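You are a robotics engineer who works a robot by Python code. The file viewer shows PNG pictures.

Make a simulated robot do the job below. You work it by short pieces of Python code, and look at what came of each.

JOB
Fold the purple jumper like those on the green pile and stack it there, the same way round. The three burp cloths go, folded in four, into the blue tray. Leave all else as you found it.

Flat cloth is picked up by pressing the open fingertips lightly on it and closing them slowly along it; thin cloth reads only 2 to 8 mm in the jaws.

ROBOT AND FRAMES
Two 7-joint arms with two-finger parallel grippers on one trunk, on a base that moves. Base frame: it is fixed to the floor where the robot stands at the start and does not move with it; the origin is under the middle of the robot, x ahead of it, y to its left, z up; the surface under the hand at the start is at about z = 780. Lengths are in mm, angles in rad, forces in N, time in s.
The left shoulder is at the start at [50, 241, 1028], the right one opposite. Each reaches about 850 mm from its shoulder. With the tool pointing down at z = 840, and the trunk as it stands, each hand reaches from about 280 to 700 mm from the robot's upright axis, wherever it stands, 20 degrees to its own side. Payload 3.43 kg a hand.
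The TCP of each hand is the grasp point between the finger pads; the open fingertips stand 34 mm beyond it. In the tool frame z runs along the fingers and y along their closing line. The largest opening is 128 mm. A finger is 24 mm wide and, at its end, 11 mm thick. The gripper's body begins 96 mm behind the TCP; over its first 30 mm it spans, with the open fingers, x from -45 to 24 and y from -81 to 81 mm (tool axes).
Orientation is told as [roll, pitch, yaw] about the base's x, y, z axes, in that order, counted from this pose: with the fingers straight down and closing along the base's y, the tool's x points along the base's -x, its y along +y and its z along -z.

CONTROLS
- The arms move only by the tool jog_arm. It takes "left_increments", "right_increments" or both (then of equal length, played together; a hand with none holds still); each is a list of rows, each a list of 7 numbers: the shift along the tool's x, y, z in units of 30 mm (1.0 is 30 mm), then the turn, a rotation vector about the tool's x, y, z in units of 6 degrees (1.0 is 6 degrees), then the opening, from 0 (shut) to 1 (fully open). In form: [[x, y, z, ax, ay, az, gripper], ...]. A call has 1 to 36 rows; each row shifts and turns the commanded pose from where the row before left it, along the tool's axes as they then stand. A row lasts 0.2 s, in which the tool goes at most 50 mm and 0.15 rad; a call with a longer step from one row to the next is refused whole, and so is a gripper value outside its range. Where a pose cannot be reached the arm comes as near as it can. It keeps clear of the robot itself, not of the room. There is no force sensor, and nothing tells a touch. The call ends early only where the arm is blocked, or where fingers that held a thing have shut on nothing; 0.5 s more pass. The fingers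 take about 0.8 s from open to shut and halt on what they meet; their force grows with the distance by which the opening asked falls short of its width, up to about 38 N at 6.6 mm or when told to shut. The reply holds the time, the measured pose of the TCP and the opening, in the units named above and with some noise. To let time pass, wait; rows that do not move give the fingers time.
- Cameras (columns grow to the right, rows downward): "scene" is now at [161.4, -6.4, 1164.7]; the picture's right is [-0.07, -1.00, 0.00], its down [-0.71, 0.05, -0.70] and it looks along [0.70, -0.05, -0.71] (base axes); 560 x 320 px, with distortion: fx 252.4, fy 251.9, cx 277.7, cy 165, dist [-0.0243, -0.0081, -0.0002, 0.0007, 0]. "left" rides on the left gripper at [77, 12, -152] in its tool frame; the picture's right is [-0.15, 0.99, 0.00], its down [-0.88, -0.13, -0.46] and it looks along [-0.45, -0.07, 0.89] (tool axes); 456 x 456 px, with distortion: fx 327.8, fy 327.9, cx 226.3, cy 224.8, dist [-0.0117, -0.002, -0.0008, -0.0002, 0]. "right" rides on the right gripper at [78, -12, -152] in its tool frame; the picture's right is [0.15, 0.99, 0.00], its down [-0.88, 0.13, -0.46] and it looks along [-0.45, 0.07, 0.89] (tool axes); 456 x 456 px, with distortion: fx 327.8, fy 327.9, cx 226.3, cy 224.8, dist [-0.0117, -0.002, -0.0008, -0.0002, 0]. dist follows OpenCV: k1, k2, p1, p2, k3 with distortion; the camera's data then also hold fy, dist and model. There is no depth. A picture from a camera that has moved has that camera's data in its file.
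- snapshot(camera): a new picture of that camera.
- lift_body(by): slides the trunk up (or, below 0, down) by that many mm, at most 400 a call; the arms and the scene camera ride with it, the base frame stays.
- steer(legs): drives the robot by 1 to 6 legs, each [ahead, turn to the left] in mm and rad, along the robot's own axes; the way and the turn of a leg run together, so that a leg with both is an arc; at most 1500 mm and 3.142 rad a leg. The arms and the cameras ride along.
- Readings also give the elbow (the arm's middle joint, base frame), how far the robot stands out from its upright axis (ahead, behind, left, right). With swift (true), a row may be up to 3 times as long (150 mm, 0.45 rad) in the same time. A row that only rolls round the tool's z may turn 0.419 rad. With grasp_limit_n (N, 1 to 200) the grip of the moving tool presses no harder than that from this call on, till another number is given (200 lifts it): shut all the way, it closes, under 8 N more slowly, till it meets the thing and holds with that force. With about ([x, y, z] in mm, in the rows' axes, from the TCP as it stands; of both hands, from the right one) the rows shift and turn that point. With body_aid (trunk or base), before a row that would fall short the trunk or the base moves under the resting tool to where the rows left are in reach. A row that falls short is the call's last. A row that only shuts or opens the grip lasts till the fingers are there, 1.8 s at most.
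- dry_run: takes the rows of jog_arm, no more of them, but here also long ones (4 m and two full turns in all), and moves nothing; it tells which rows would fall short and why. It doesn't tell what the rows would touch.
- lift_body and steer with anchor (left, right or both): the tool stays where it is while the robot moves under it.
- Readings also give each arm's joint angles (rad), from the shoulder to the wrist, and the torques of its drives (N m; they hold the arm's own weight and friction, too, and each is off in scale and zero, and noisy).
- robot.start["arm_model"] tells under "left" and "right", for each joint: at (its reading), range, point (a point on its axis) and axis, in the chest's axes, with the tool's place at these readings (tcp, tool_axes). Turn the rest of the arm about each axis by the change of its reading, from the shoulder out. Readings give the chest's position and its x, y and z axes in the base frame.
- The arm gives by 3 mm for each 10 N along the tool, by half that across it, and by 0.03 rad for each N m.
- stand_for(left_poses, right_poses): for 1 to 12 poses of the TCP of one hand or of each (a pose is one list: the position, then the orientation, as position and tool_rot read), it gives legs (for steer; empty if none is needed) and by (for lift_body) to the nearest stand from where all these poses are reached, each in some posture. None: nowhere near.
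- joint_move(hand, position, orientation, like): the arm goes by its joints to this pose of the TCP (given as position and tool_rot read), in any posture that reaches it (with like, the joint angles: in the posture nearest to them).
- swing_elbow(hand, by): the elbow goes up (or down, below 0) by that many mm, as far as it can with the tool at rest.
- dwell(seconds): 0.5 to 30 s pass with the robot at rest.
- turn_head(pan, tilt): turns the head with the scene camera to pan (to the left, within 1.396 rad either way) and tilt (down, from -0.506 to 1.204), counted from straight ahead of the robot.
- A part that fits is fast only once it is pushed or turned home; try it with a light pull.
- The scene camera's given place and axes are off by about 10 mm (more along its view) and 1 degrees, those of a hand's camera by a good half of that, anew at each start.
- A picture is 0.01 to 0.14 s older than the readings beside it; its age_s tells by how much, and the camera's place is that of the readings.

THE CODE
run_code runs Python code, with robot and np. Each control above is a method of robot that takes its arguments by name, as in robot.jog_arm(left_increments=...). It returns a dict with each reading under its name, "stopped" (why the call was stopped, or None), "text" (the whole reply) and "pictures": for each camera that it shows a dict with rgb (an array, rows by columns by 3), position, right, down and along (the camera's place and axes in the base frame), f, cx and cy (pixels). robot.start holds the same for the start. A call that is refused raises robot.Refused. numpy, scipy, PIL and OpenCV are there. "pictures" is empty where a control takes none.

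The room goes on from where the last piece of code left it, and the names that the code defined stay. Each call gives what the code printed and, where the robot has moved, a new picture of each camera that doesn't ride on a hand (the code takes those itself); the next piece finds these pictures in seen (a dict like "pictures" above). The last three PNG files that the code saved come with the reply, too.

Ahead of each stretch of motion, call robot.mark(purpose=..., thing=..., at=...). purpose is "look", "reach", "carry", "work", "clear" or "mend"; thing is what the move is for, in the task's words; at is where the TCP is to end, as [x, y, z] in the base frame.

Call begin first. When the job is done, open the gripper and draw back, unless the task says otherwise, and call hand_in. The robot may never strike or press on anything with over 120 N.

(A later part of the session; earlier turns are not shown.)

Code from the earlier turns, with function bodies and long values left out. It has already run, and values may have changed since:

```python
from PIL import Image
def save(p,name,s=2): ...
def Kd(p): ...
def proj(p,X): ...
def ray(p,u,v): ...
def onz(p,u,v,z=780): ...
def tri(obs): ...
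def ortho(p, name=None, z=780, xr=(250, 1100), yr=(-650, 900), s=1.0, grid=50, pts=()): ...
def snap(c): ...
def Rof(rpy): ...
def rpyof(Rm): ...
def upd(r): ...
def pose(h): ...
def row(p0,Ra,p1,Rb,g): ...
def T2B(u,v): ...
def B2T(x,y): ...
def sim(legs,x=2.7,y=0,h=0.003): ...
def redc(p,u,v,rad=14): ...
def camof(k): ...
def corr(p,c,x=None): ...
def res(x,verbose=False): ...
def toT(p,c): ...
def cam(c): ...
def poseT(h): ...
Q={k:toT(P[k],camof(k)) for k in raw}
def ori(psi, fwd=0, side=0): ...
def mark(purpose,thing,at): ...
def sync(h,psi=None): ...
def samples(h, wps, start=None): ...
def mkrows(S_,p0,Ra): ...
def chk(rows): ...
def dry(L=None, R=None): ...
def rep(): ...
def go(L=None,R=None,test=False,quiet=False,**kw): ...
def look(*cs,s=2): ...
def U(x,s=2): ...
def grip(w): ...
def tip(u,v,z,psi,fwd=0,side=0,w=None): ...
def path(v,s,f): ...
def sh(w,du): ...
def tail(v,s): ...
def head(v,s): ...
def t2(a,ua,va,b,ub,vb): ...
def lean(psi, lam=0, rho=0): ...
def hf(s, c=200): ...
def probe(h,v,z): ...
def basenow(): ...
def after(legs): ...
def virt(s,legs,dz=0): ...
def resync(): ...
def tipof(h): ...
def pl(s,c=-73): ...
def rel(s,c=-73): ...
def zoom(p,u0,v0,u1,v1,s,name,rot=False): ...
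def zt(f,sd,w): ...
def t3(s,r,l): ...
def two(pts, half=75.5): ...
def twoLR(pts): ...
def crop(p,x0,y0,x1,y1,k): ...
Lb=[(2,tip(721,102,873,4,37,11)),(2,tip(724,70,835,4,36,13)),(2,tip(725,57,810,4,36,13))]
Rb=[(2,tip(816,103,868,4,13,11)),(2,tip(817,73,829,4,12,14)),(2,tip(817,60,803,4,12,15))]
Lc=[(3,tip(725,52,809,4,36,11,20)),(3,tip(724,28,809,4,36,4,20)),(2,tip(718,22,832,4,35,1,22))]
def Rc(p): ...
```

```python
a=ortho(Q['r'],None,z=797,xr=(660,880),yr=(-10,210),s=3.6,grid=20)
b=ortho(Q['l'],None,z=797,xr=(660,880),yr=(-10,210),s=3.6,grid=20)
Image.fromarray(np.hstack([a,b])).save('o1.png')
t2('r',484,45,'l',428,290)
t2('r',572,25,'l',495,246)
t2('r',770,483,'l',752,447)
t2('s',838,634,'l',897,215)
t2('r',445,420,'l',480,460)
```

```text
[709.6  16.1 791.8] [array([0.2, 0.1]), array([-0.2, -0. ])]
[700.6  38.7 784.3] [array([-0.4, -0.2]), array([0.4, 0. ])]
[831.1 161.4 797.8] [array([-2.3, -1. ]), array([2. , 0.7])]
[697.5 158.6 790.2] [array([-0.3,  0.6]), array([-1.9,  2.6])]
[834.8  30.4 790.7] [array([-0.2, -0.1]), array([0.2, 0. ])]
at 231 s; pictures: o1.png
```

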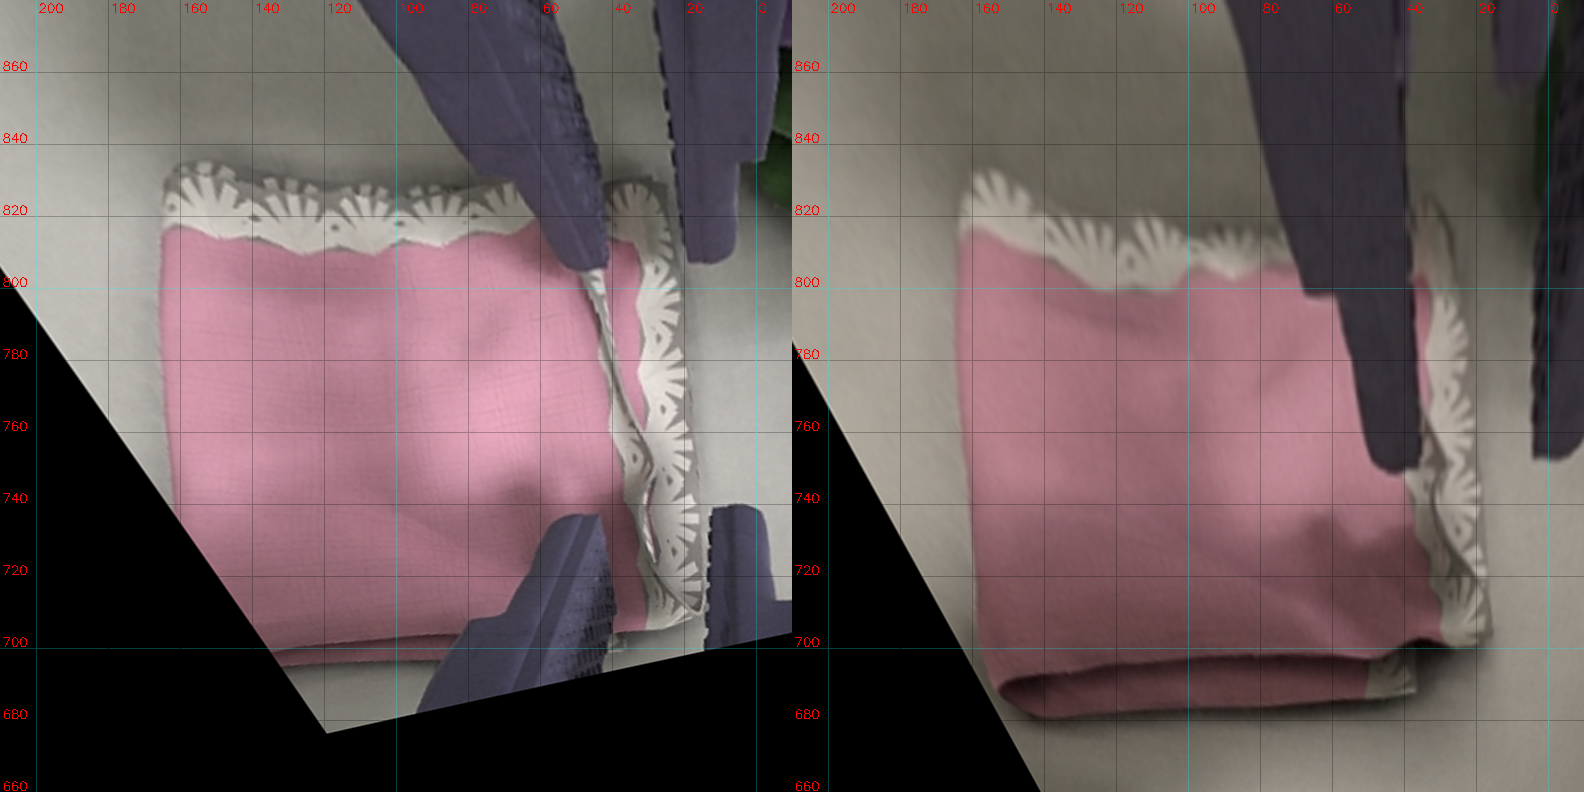

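```python
mark('reach','pink burp cloth',[752,160,845])
Lw=[(2,tip(722,50,850,4,34,-1,26)),(3,tip(755,140,845,3,31,-6,34)),(2,tip(768,157,818,3,30,-8,35))]
Rw=[(2,tip(790,10,860,4,11,2,22)),(3,tip(755,-55,895,2,10,5,30)),(2,tip(735,-75,900,0,10,6,34))]
go(L=Lw,R=Rw)
look('scene','right','left')
```

```text
left [750.5 161.8 846.5] err [-0.5  0.7 -0.7] [-0.   0.2  0.2] w 34.8 q [1.433, 0.356, -1.852, 1.915, -2.368, 1.248, -1.272] tq [12.98, 1.02, 7.05, 0.72] elb [ 625.  479. 1131.]
right [729.3 -78.9 933.7] err [ 0.2 -0.4  0.4] [-0.  -0.1  0.1] w 34.0 q [1.581, 1.014, -1.625, 2.021, -1.679, 1.346, -2.115] tq [11.51, 1.7, 6.07, -0.99] elb [ 511. -346. 1178.]
chest [ 280.6  147.9 1177.4] t 232.3
at 232 s; pictures: scene, scene.png, right.png, left.png
```

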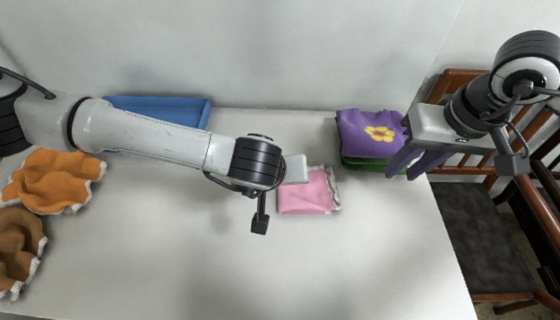

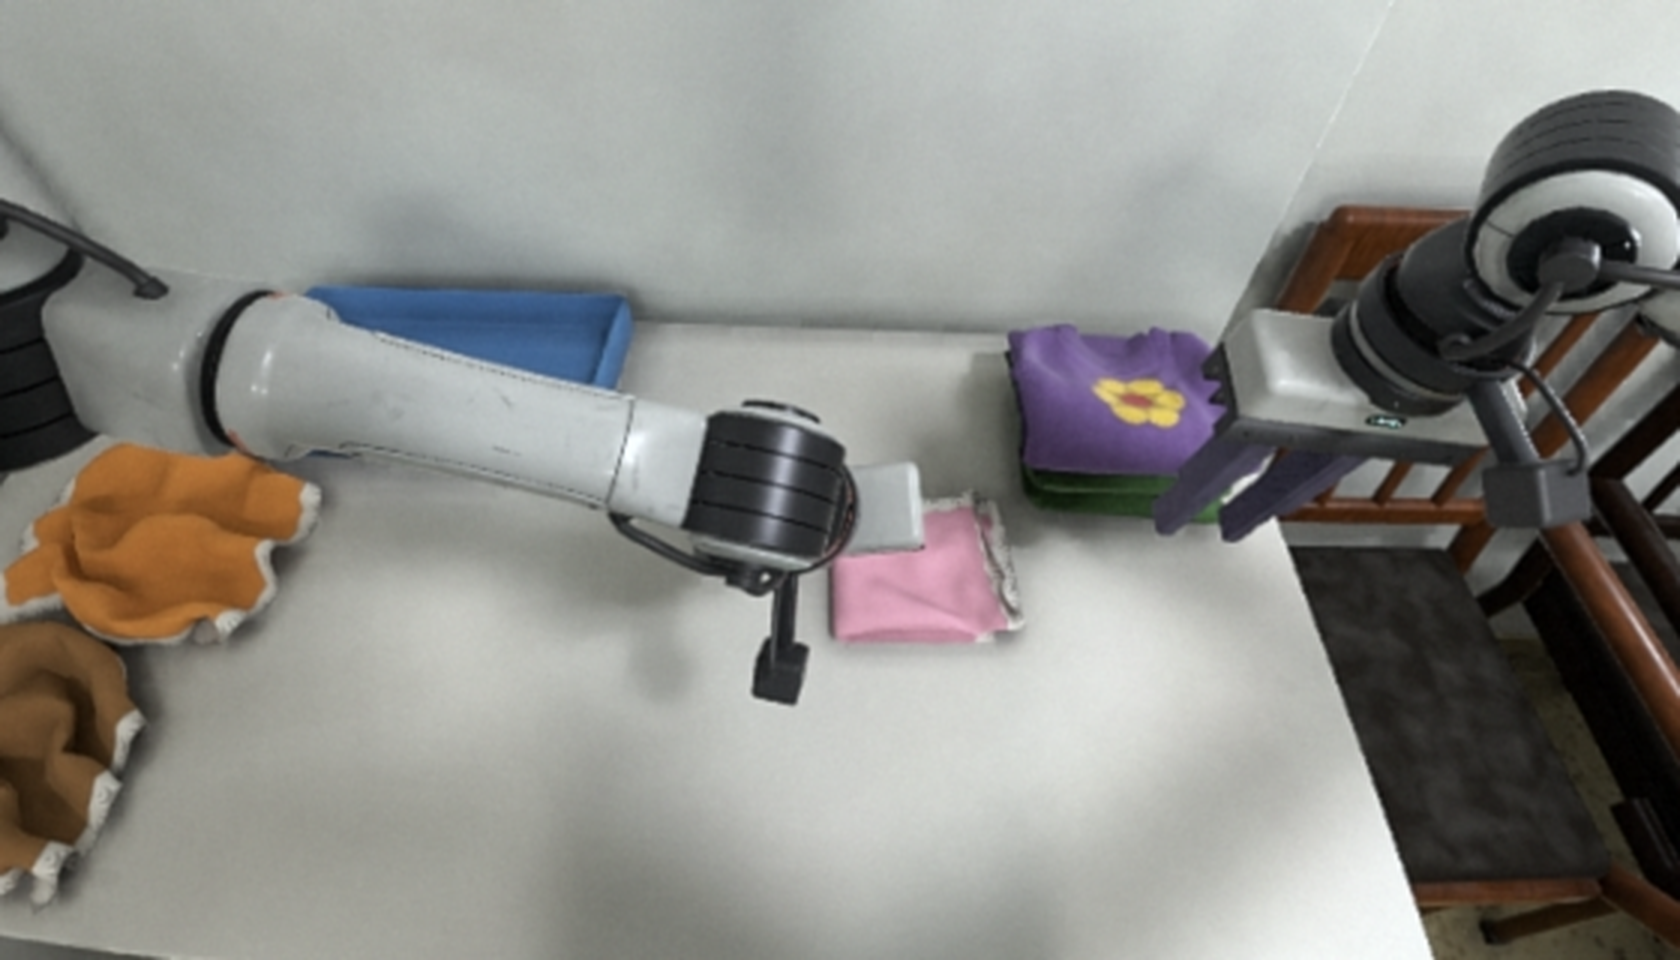

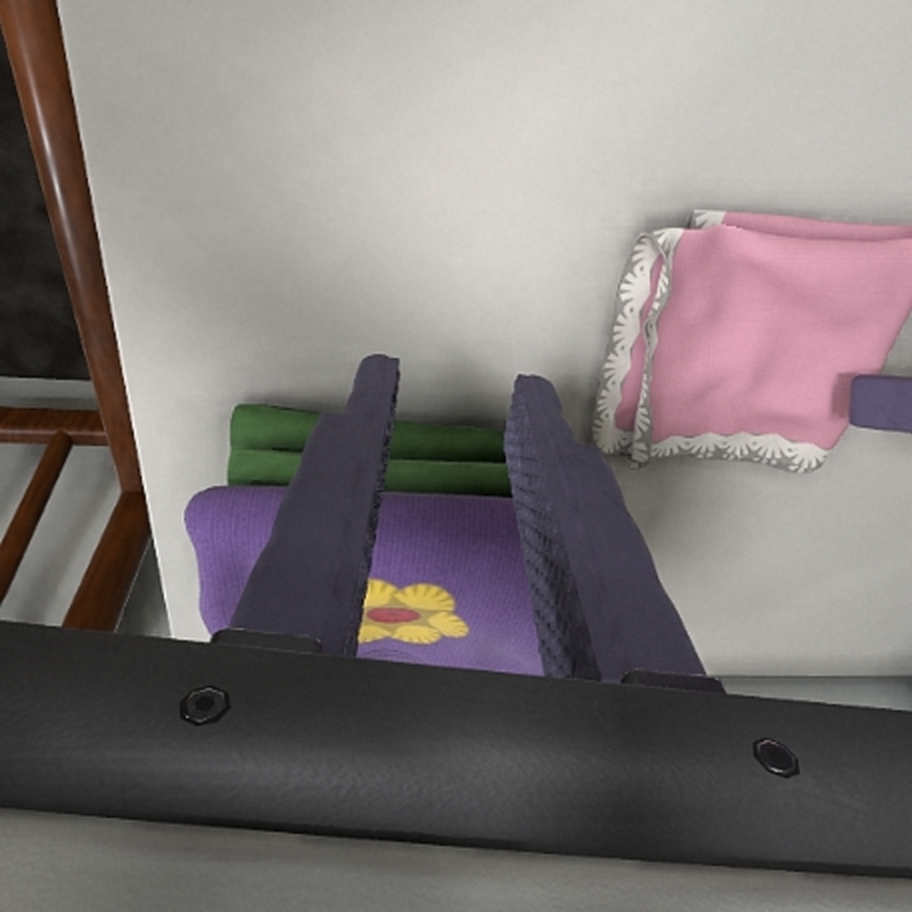

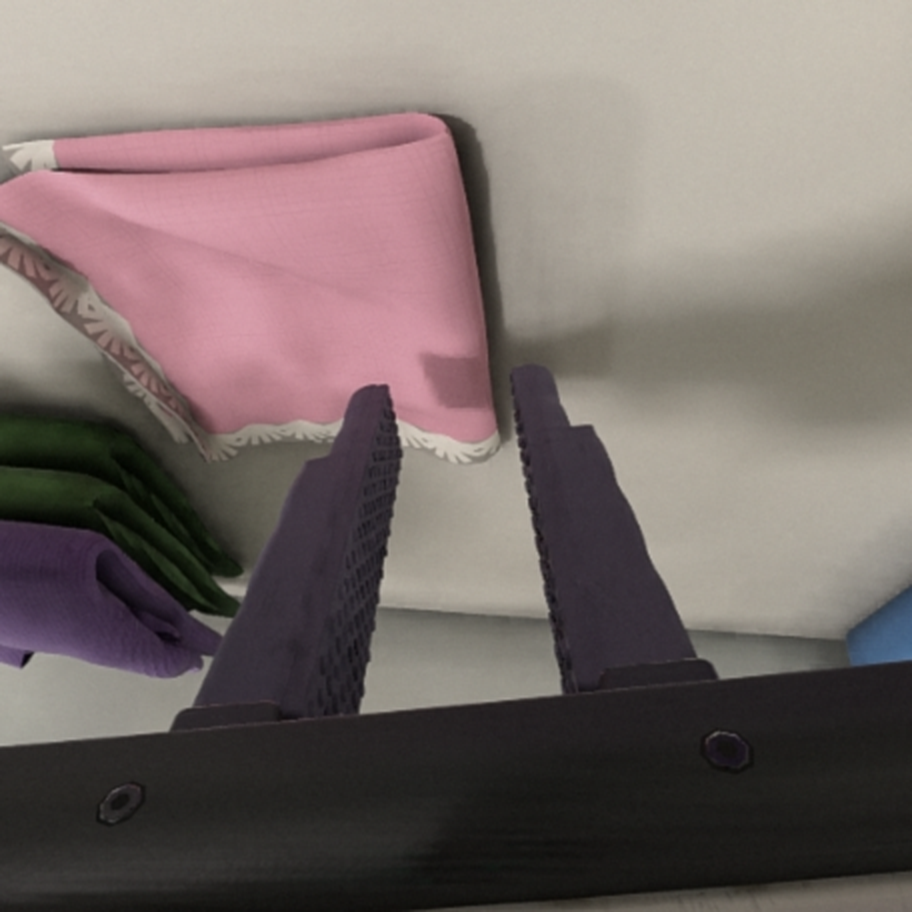

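```python
mark('reach','pink burp cloth',[751,157,820])
go(L=[(2,tip(768,154,800,2,30,-8,36)),(2,tip(768,153,791.0,2,30,-8,36))],quiet=True)
mark('work','pink burp cloth',[751,153,818])
go(L=[(6,tip(768,146,789.0,2,30,-8,0))])
look('right','left')
```

```text
left [750.9 150.7 820.6] err [-0.1  0.6  2.4] [-0.1 -0.3  0.1] w 5.5 q [1.382, 0.309, -1.881, 1.852, -2.428, 1.22, -1.267] tq [10.48, -0.1, 5.12, 0.22] elb [ 626.  465. 1115.]
right [729.1 -78.6 933.5] err [-0.  -0.1  0.2] [-0.1  0.   0.2] w 34.0 q [1.581, 1.011, -1.627, 2.019, -1.679, 1.347, -2.115] tq [12.07, 2.1, 6.23, -0.72] elb [ 512. -345. 1178.]
chest [ 280.3  148.2 1177.4] t 235.1
at 235 s; pictures: scene, right.png, left.png
```

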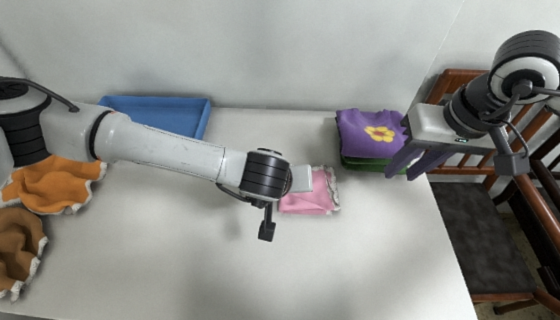

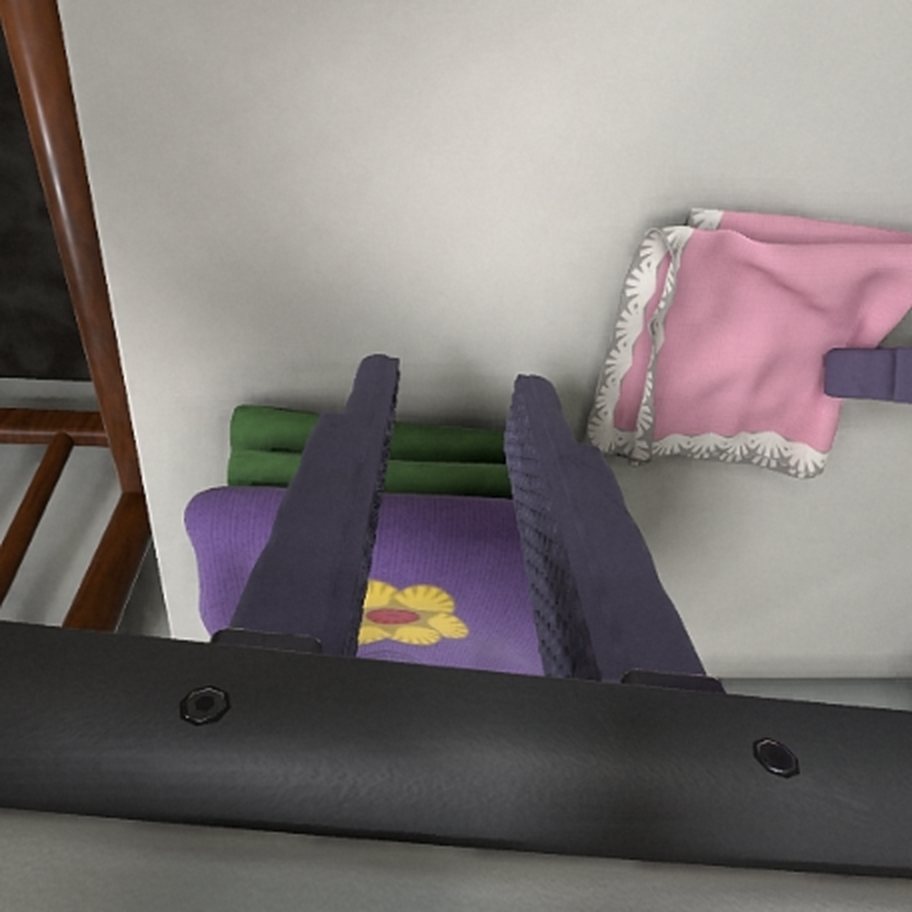

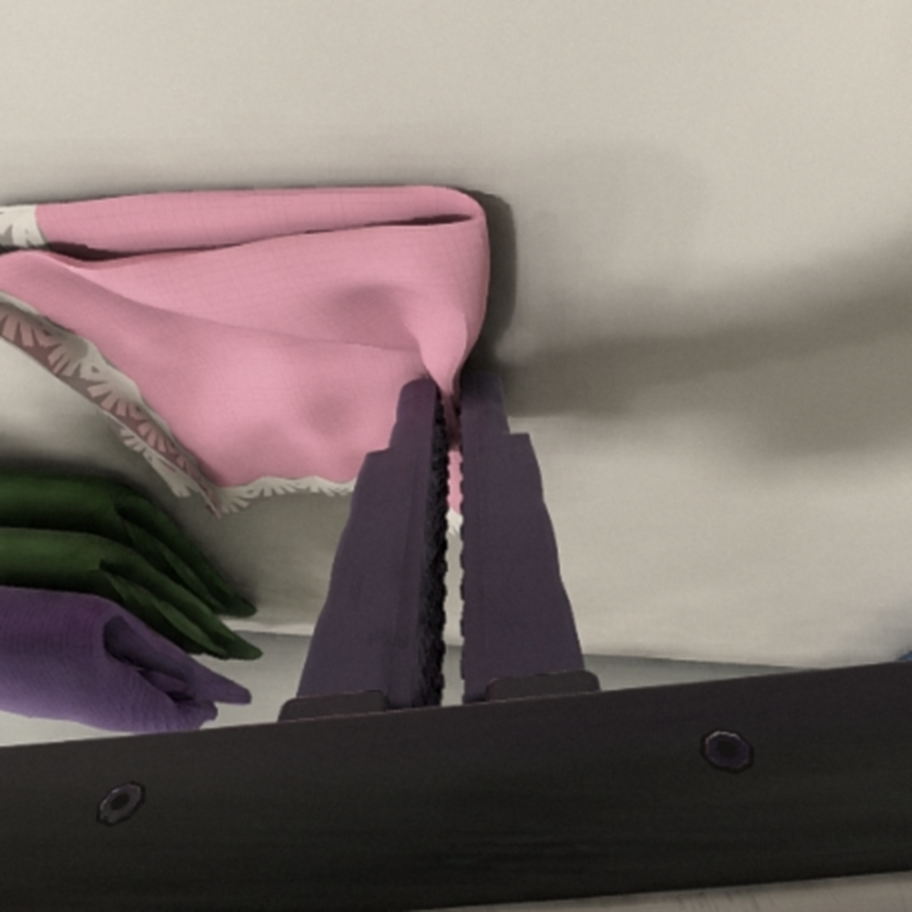

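```python
mark('carry','pink burp cloth',[935,660,975])
go(L=[(2,tip(770,158,830,2,30,-6)),(3,tip(790,215,920,1,30,-3)),(4,tip(860,370,978,0,30,0)),(4,tip(930,540,978,0,30,0)),(4,tip(950,655,950,0,30,0))])
look('scene','left','right')
```

```text
left hand would fall short: row 16, 17 (row 16: joint 7 at its end (1 is at the shoulder); short by 3.0 mm and 0.0 rad; another posture of the arm reaches the last pose; with body_aid the robot looks for a place from which the rows are in reach)
Traceback (most recent call last):
  File "code91", line 2, in <module>
    go(L=[(2,tip(770,158,830,2,30,-6)),(3,tip(790,215,920,1,30,-3)),(4,tip(860,370,978,0,30,0)),(4,tip(930,540,978,0,30,0)),(4,tip(950,655,950,0,30,0))])
    ~~^^^^^^^^^^^^^^^^^^^^^^^^^^^^^^^^^^^^^^^^^^^^^^^^^^^^^^^^^^^^^^^^^^^^^^^^^^^^^^^^^^^^^^^^^^^^^^^^^^^^^^^^^^^^^^^^^^^^^^^^^^^^^^^^^^^^^^^^^^^^^^^^^^^
  File "code12", line 55, in go
    if short and not kw.pop('force',False): print(d['text']); raise Exception('falls short')
                                                              ^^^^^^^^^^^^^^^^^^^^^^^^^^^^^^
Exception: falls short
at 235 s; pictures: scene
```

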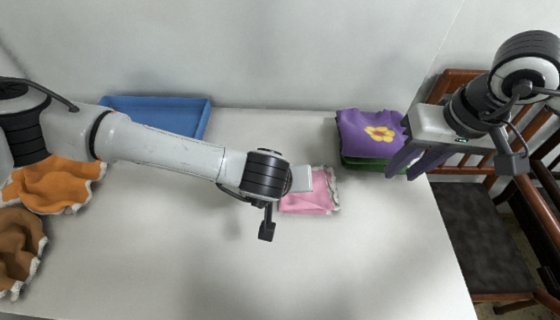

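```python
for j in robot.start['arm_model']['left']['joints'] if 'joints' in robot.start['arm_model']['left'] else []:
    print(j)
print(robot.start['arm_model']['left'].keys())
base=[tip(790,215,920,1,30,-3),tip(860,370,978,0,30,0),tip(930,540,978,0,30,0)]
for ps,f_,sd in((0,30,0),(0,30,-6),(0,30,6),(0,25,0),(0,35,0),(5,30,0)):
    print(ps,f_,sd); dry(L=base+[tip(950,620,960,ps,f_,sd),tip(950,675,915,ps,f_,sd),tip(950,640,860,ps,f_,sd),tip(950,560,800,0,f_,10)])
```

```text
dict_keys(['at', 'range', 'point', 'axis', 'slides', 'tcp', 'tool_axes'])
0 30 0
left hand would fall short: row 5, 6 (row 5: joint 7 at its end (1 is at the shoulder); short by 61.0 mm and 0.0 rad; another posture of the arm reaches the last pose; with body_aid the robot looks for a place from which the rows are in reach)
0 30 -6
left hand would fall short: row 4, 5, 6 (row 4: joint 7 at its end (1 is at the shoulder); short by 13.0 mm and 0.017 rad; another posture of the arm reaches the last pose; with body_aid the robot looks for a place from which the rows are in reach)
0 30 6
left hand would fall short: row 5 (row 5: joint 7 at its end (1 is at the shoulder); short by 24.0 mm and 0.0 rad; another posture of the arm reaches the last pose; with body_aid the robot looks for a place from which the rows are in reach)
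0 25 0
left hand would fall short: row 4, 5, 6 (row 4: joint 7 at its end (1 is at the shoulder); short by 10.0 mm and 0.017 rad; another posture of the arm reaches the last pose; with body_aid the robot looks for a place from which the rows are in reach)
0 35 0
left hand would fall short: row 5, 6 (row 5: joint 7 at its end (1 is at the shoulder); short by 39.0 mm and 0.0 rad; another posture of the arm reaches the last pose; with body_aid the robot looks for a place from which the rows are in reach)
5 30 0
left hand would fall short: row 5, 6 (row 5: joint 7 at its end (1 is at the shoulder); short by 32.0 mm and 0.0 rad; another posture of the arm reaches the last pose; with body_aid the robot looks for a place from which the rows are in reach)
at 235 s; pictures: scene
```

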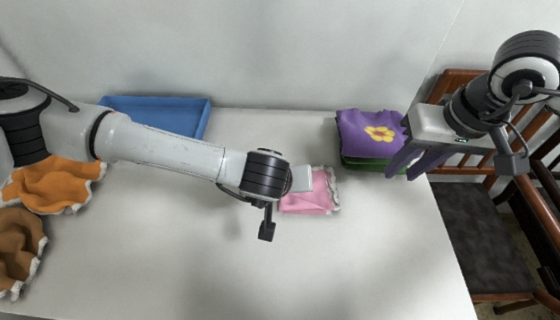

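```python
print(robot.start['arm_model']['left']['range'])
base=[tip(790,215,920,1,30,-3),tip(860,370,978,0,30,3),tip(930,540,978,0,30,8)]
for ps,f_,sd in((0,30,11),(0,30,14),(2,32,12),(0,30,18)):
    print(ps,f_,sd); dry(L=base+[tip(950,620,960,ps,f_,sd),tip(950,680,925,ps,f_,sd),tip(950,640,860,ps,f_,sd),tip(950,560,800,0,f_,18)])
```

```text
[[-1.15192, 2.96706], [-0.40143, 2.56563], [-2.56563, 2.56563], [0.03491, 2.51327], [-2.86234, 2.86234], [-2.00713, 2.00713], [-3.00197, 3.00197]]
0 30 11
every row is in reach
0 30 14
every row is in reach
2 32 12
every row is in reach
0 30 18
every row is in reach
at 235 s; pictures: scene
```

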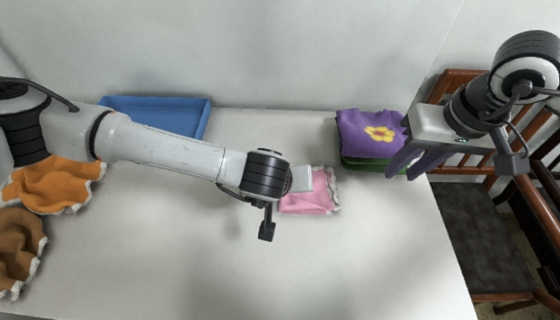

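```python
mark('carry','pink burp cloth',[933,650,980])
go(L=[(2,tip(770,158,830,2,30,-6)),(3,tip(790,215,920,1,30,-2)),(4,tip(860,370,978,0,30,4)),(4,tip(930,540,978,0,30,9)),(4,tip(950,655,950,0,30,12))])
look('scene','left','right')
```

```text
left [932.8 649.4 978.6] err [-0.2  0.5 -0.2] [-0.2  0.1 -0.2] w 3.0 q [1.663, 0.995, -1.726, 1.166, -1.794, 1.04, -2.944] tq [13.94, 0.94, 6.57, -1.33] elb [ 516.  639. 1193.]
right [729.2 -78.8 933.5] err [ 0.1 -0.3  0.2] [-0.1  0.   0.2] w 34.0 q [1.578, 1.011, -1.627, 2.019, -1.682, 1.346, -2.115] tq [12.1, 2.0, 6.2, -0.94] elb [ 512. -345. 1179.]
chest [ 280.6  148.  1178.9] t 239.0
at 240 s; pictures: scene, scene.png, left.png, right.png
```

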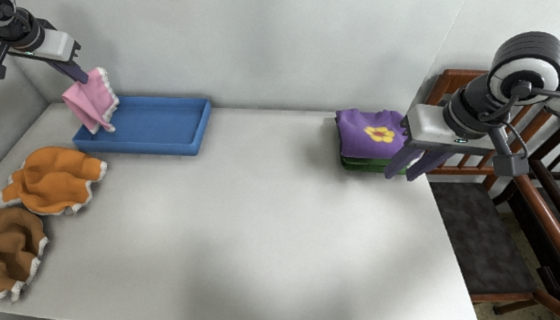

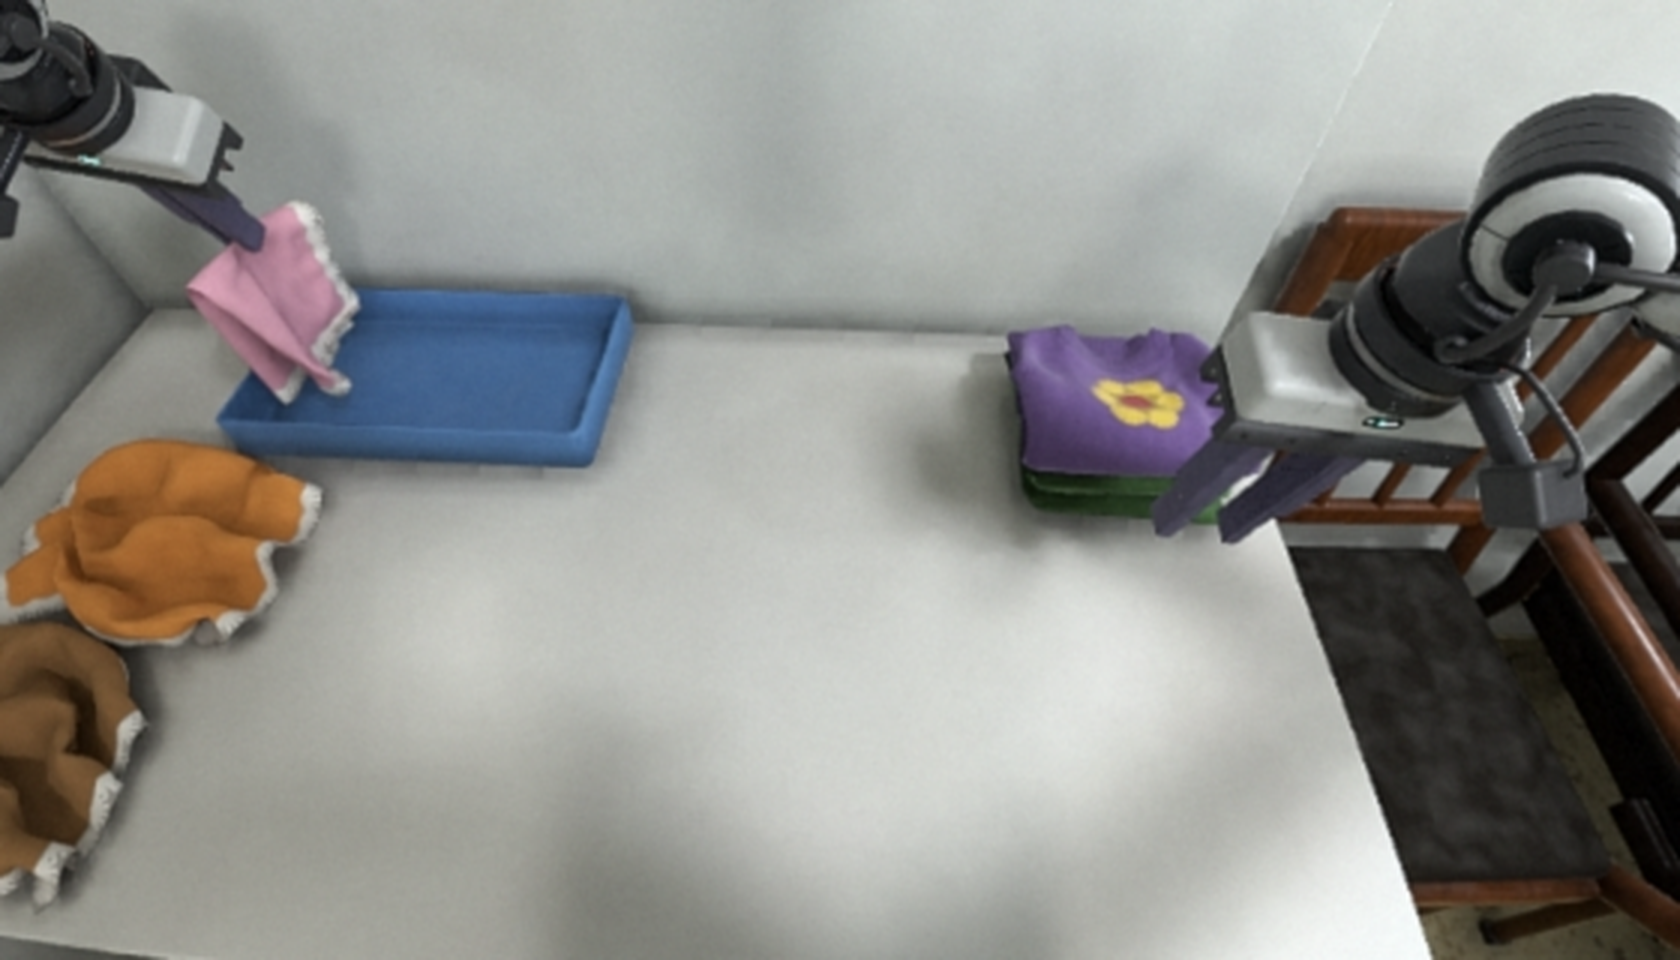

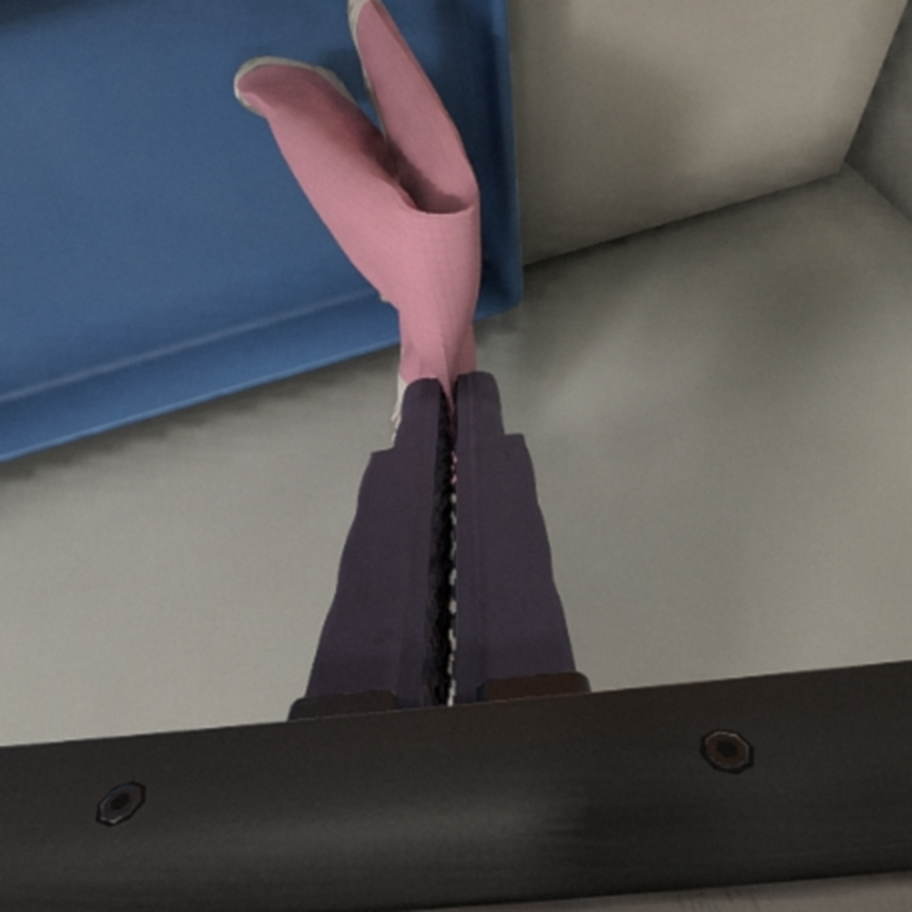

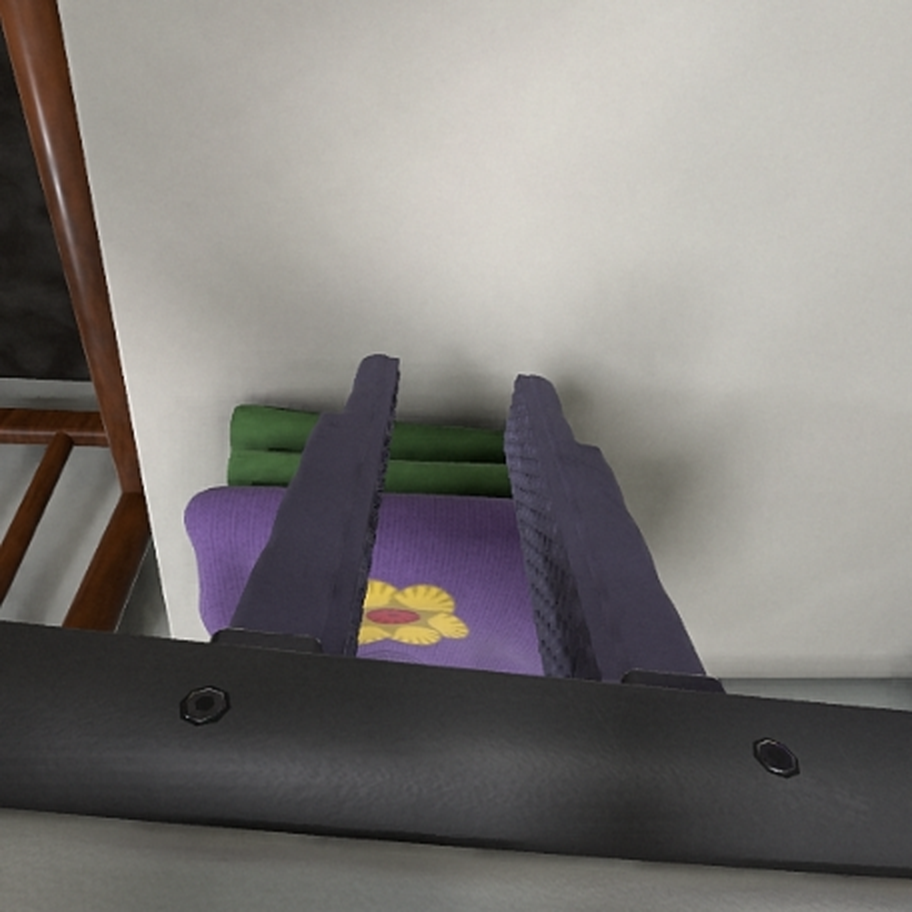

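```python
t2('s',340,392,'l',238,88)
t2('s',287,402,'l',357,2)
t2('s',190,290,'l',445,212)
t2('s',357,300,'l',385,298)
t2('s',300,203,'l',395,425)
zoom(Q['s'],50,55,140,145,10,'z1.png')
ortho(Q['l'],'o1.png',z=786,xr=(840,1060),yr=(520,760),s=3.5,grid=20)
```

```text
[900.7 618.4 825.5] [array([ 0.3, -0.4]), array([ 0. , -2.2])]
[887.4 665.1 822.2] [array([ 0., -0.]), array([ 0., -0.])]
[876.2 661.1 955.4] [array([ 0. , -0.1]), array([ 0. , -0.5])]
[1007.2  645.5  837.8] [array([-0.3,  1.4]), array([0.3, 4.5])]
[985.5 633.8 942.5] [array([0.2, 6.6]), array([ 4.3, 22.6])]
at 240 s; pictures: z1.png, o1.png
```

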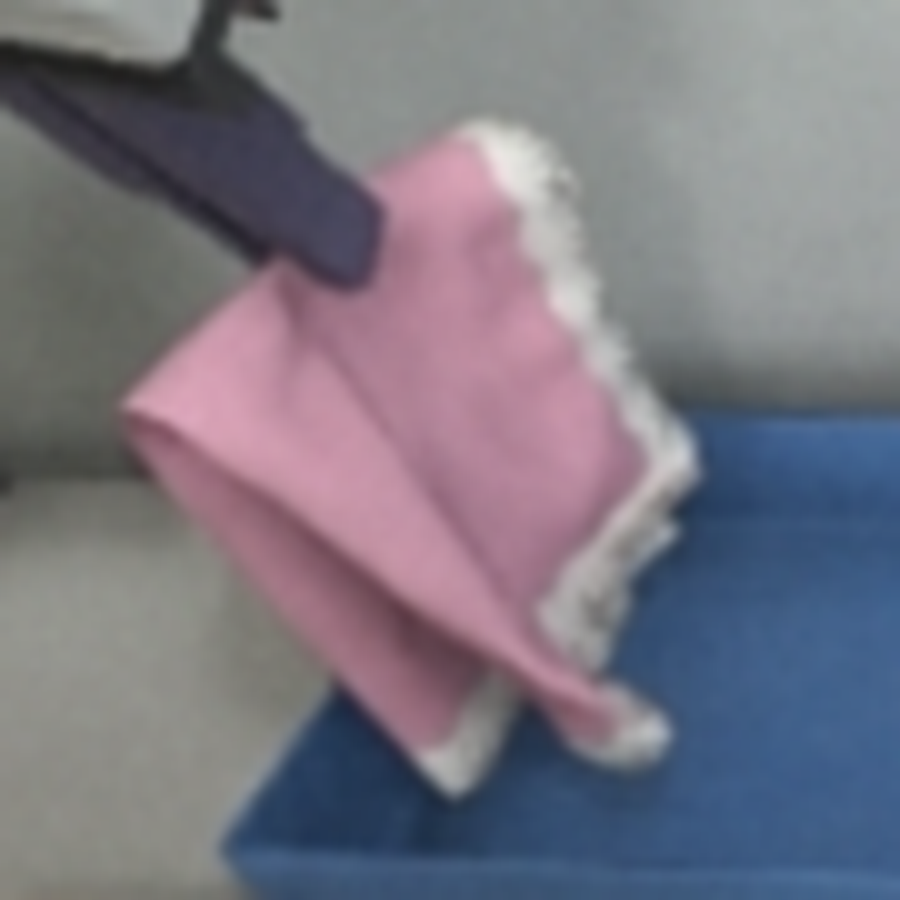

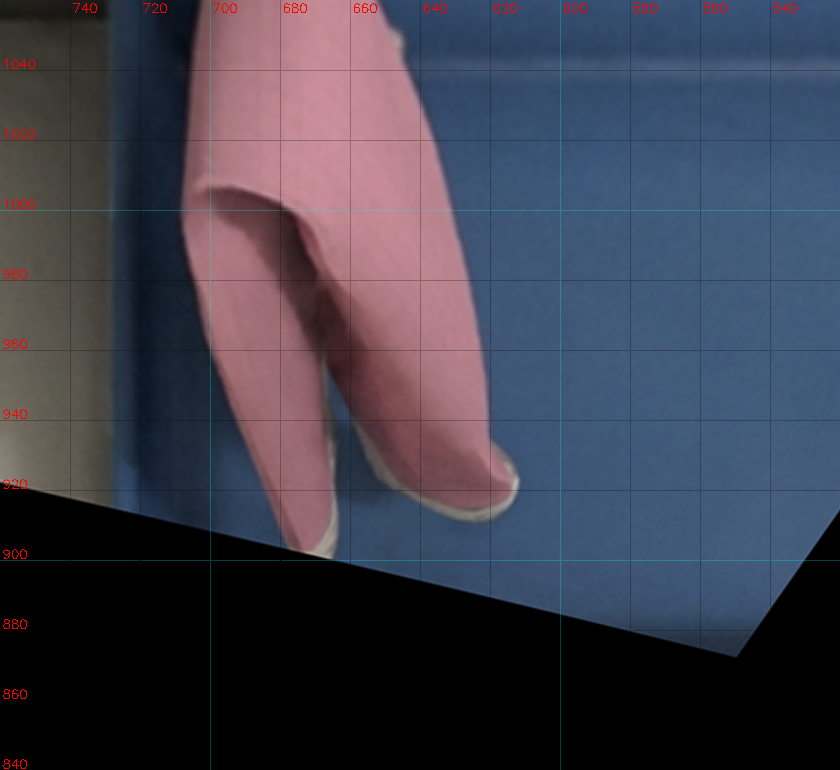

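```python
mark('carry','pink burp cloth',[938,660,833])
go(L=[(4,tip(953,535,938,0,30,5)),(3,tip(954,548,908,0,30,4)),(3,tip(954,598,872,0,30,6)),(3,tip(954,645,832,0,30,8)),(3,tip(954,668,804,0,30,10))])
look('scene','left')
```

```text
left [936.8 662.2 833.1] err [-0.2 -0.7  0.1] [0.2 0.1 0.2] w 3.0 q [1.377, 0.895, -1.759, 0.946, -1.74, 0.721, -2.983] tq [13.52, 3.65, 4.99, -1.51] elb [ 536.  618. 1134.]
right [729.3 -78.9 933.5] err [ 0.2 -0.4  0.2] [-0.1  0.   0.2] w 34.0 q [1.58, 1.011, -1.627, 2.019, -1.681, 1.346, -2.115] tq [11.86, 1.82, 6.22, -0.83] elb [ 512. -345. 1179.]
chest [ 280.5  147.9 1178.3] t 243.8
at 244 s; pictures: scene, scene.png, left.png
```

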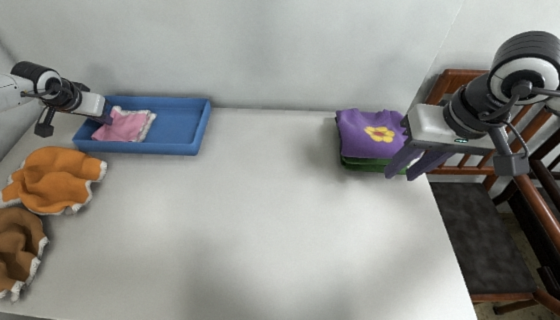

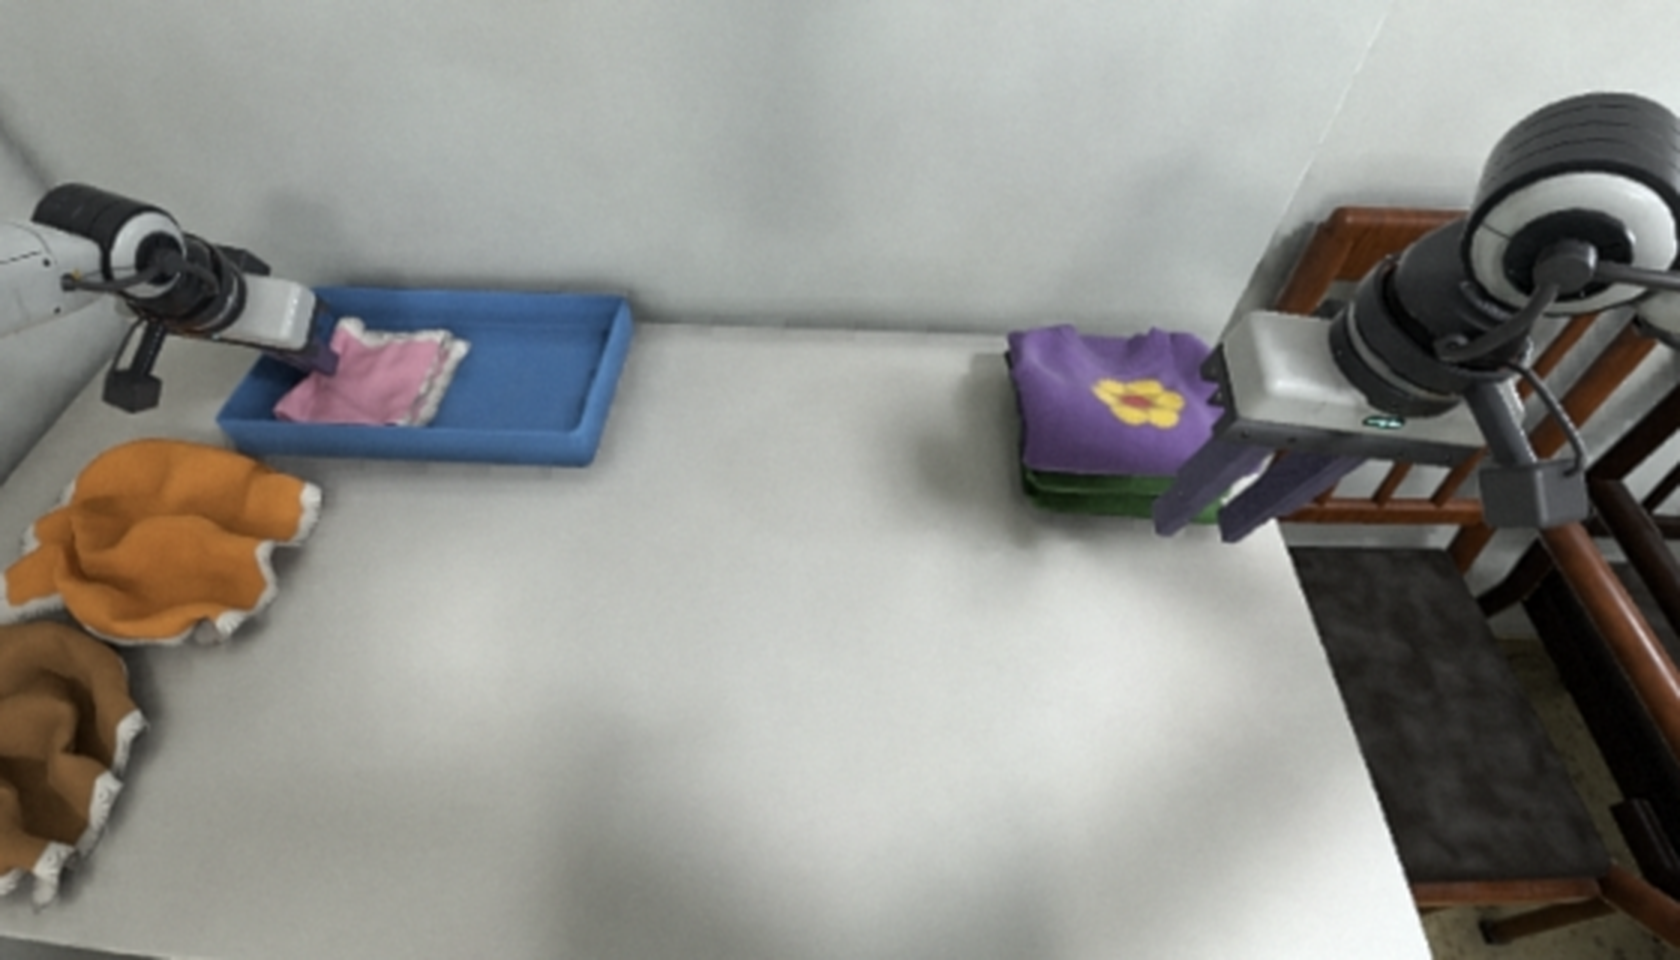

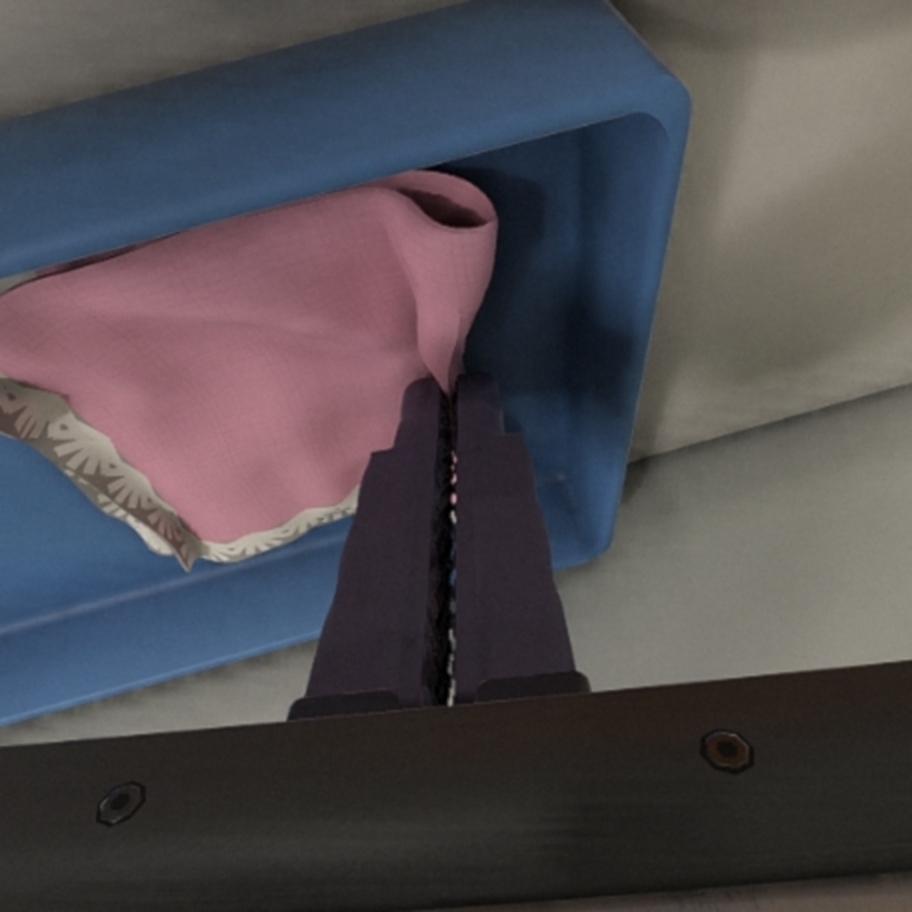

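```python
ims=[cam('scene') for i in range(6)]
Q['s']=dict(ims[0]); Q['s']['rgb']=np.mean([p['rgb'].astype(float) for p in ims],0).round().astype(np.uint8)
zoom(Q['s'],0,135,120,310,7,'z1.png')
ortho(Q['s'],'o1.png',z=790,xr=(450,900),yr=(560,940),s=2.4,grid=50)
```

```text
at 244 s; pictures: z1.png, o1.png
```

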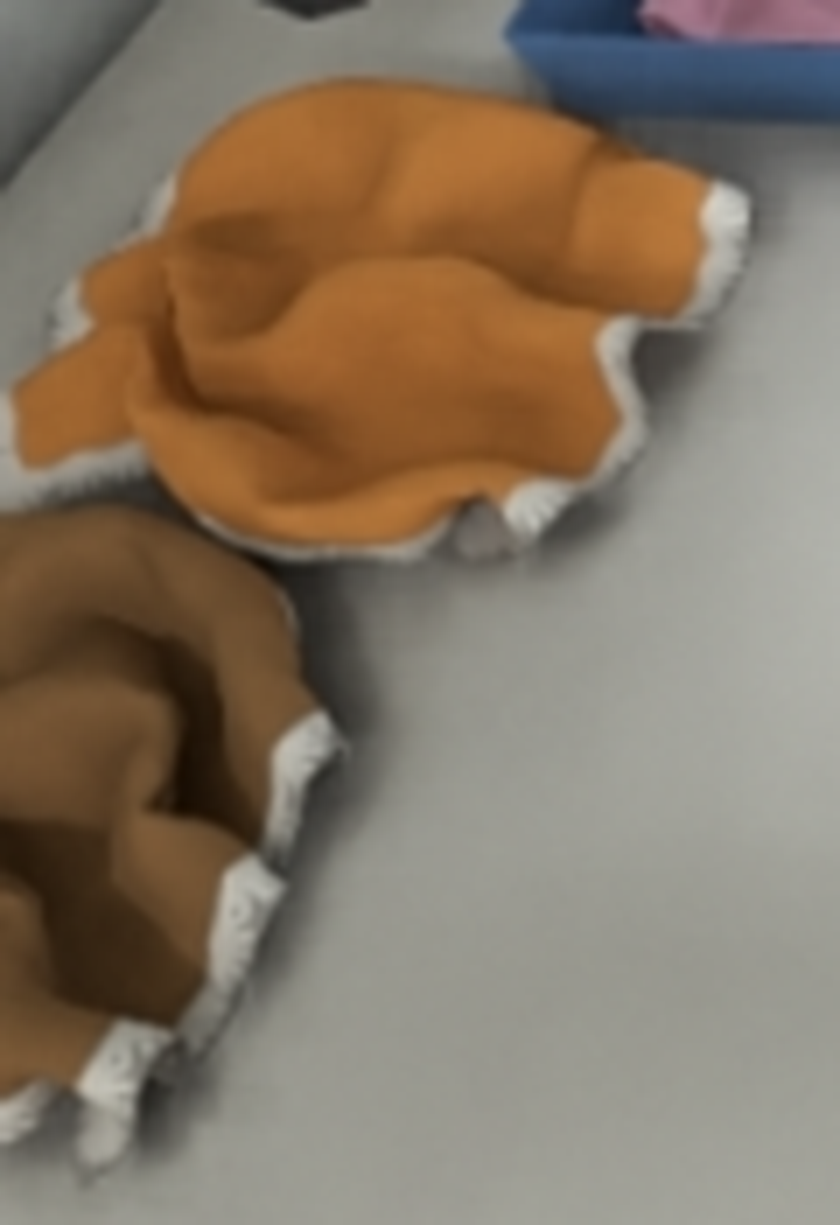

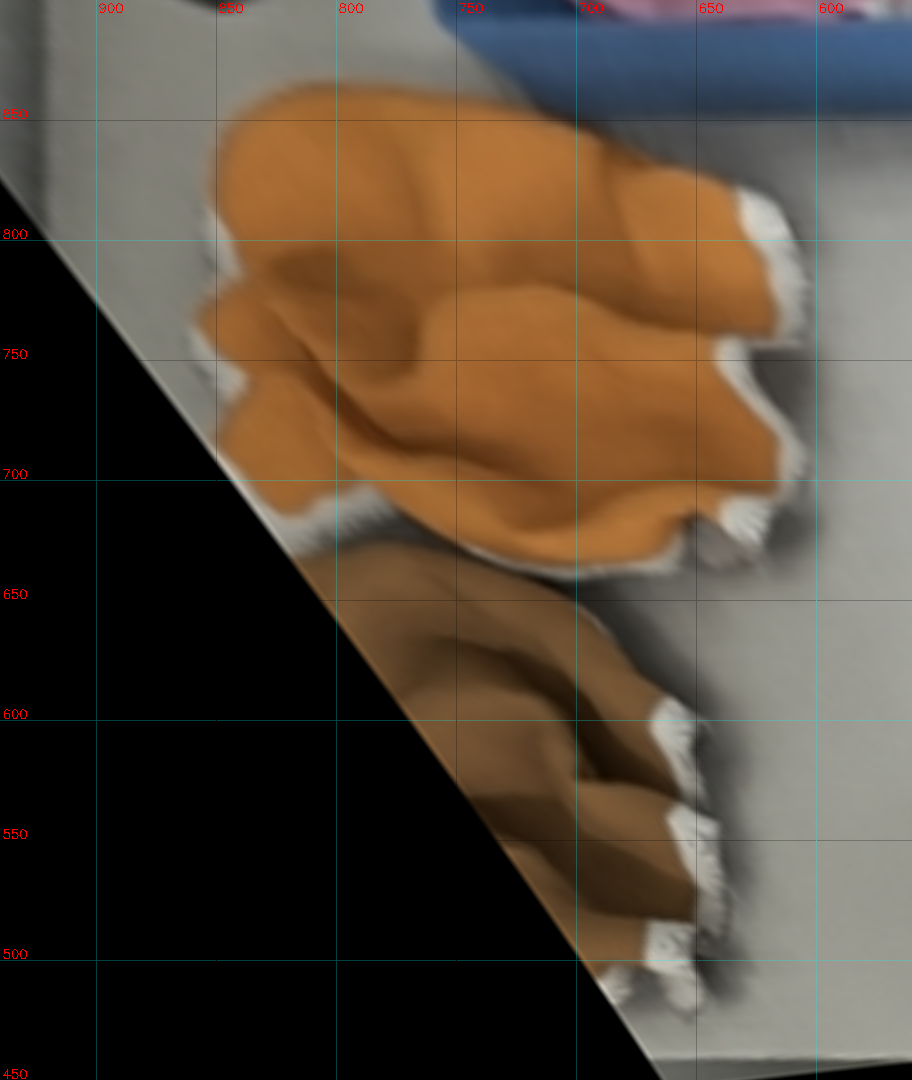

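```python
mark('clear','pink burp cloth',[935,665,890])
P1=[(3,tip(954,673,804,3,30,11,22)),(2,tip(950,676,828,4,30,11,24)),(2,tip(935,672,868,5,29,10,28))]
P2=[(3,tip(850,640,895,6,24,6,38)),(3,tip(775,618,865,6,18,4,42))]
go(L=P1+P2,test=True)
go(L=P1,quiet=True)
Q['l0']=cam('left'); save(Q['l0'],'left0.png',2)
mark('reach','orange burp cloth',[765,616,897])
go(L=P2)
look('scene','left')
```

```text
rows 13 {'left': (np.float64(35.4), np.float64(0.045))}
every row is in reach
left [764.1 615.8 897.2] err [-0.4  0.1 -0.1] [ 0.   0.  -0.2] w 41.0 q [1.569, 1.379, -1.758, 1.751, -1.801, 1.122, -2.613] tq [9.47, 1.17, 7.94, -0.76] elb [ 410.  690. 1177.]
right [729.4 -78.8 933.5] err [ 0.3 -0.3  0.2] [-0.1  0.1  0.2] w 34.0 q [1.566, 1.011, -1.618, 2.018, -1.688, 1.347, -2.115] tq [12.14, 2.06, 6.07, -0.61] elb [ 512. -345. 1179.]
chest [ 280.7  148.1 1180.6] t 247.4
at 247 s; pictures: scene, left0.png, scene.png, left.png
```

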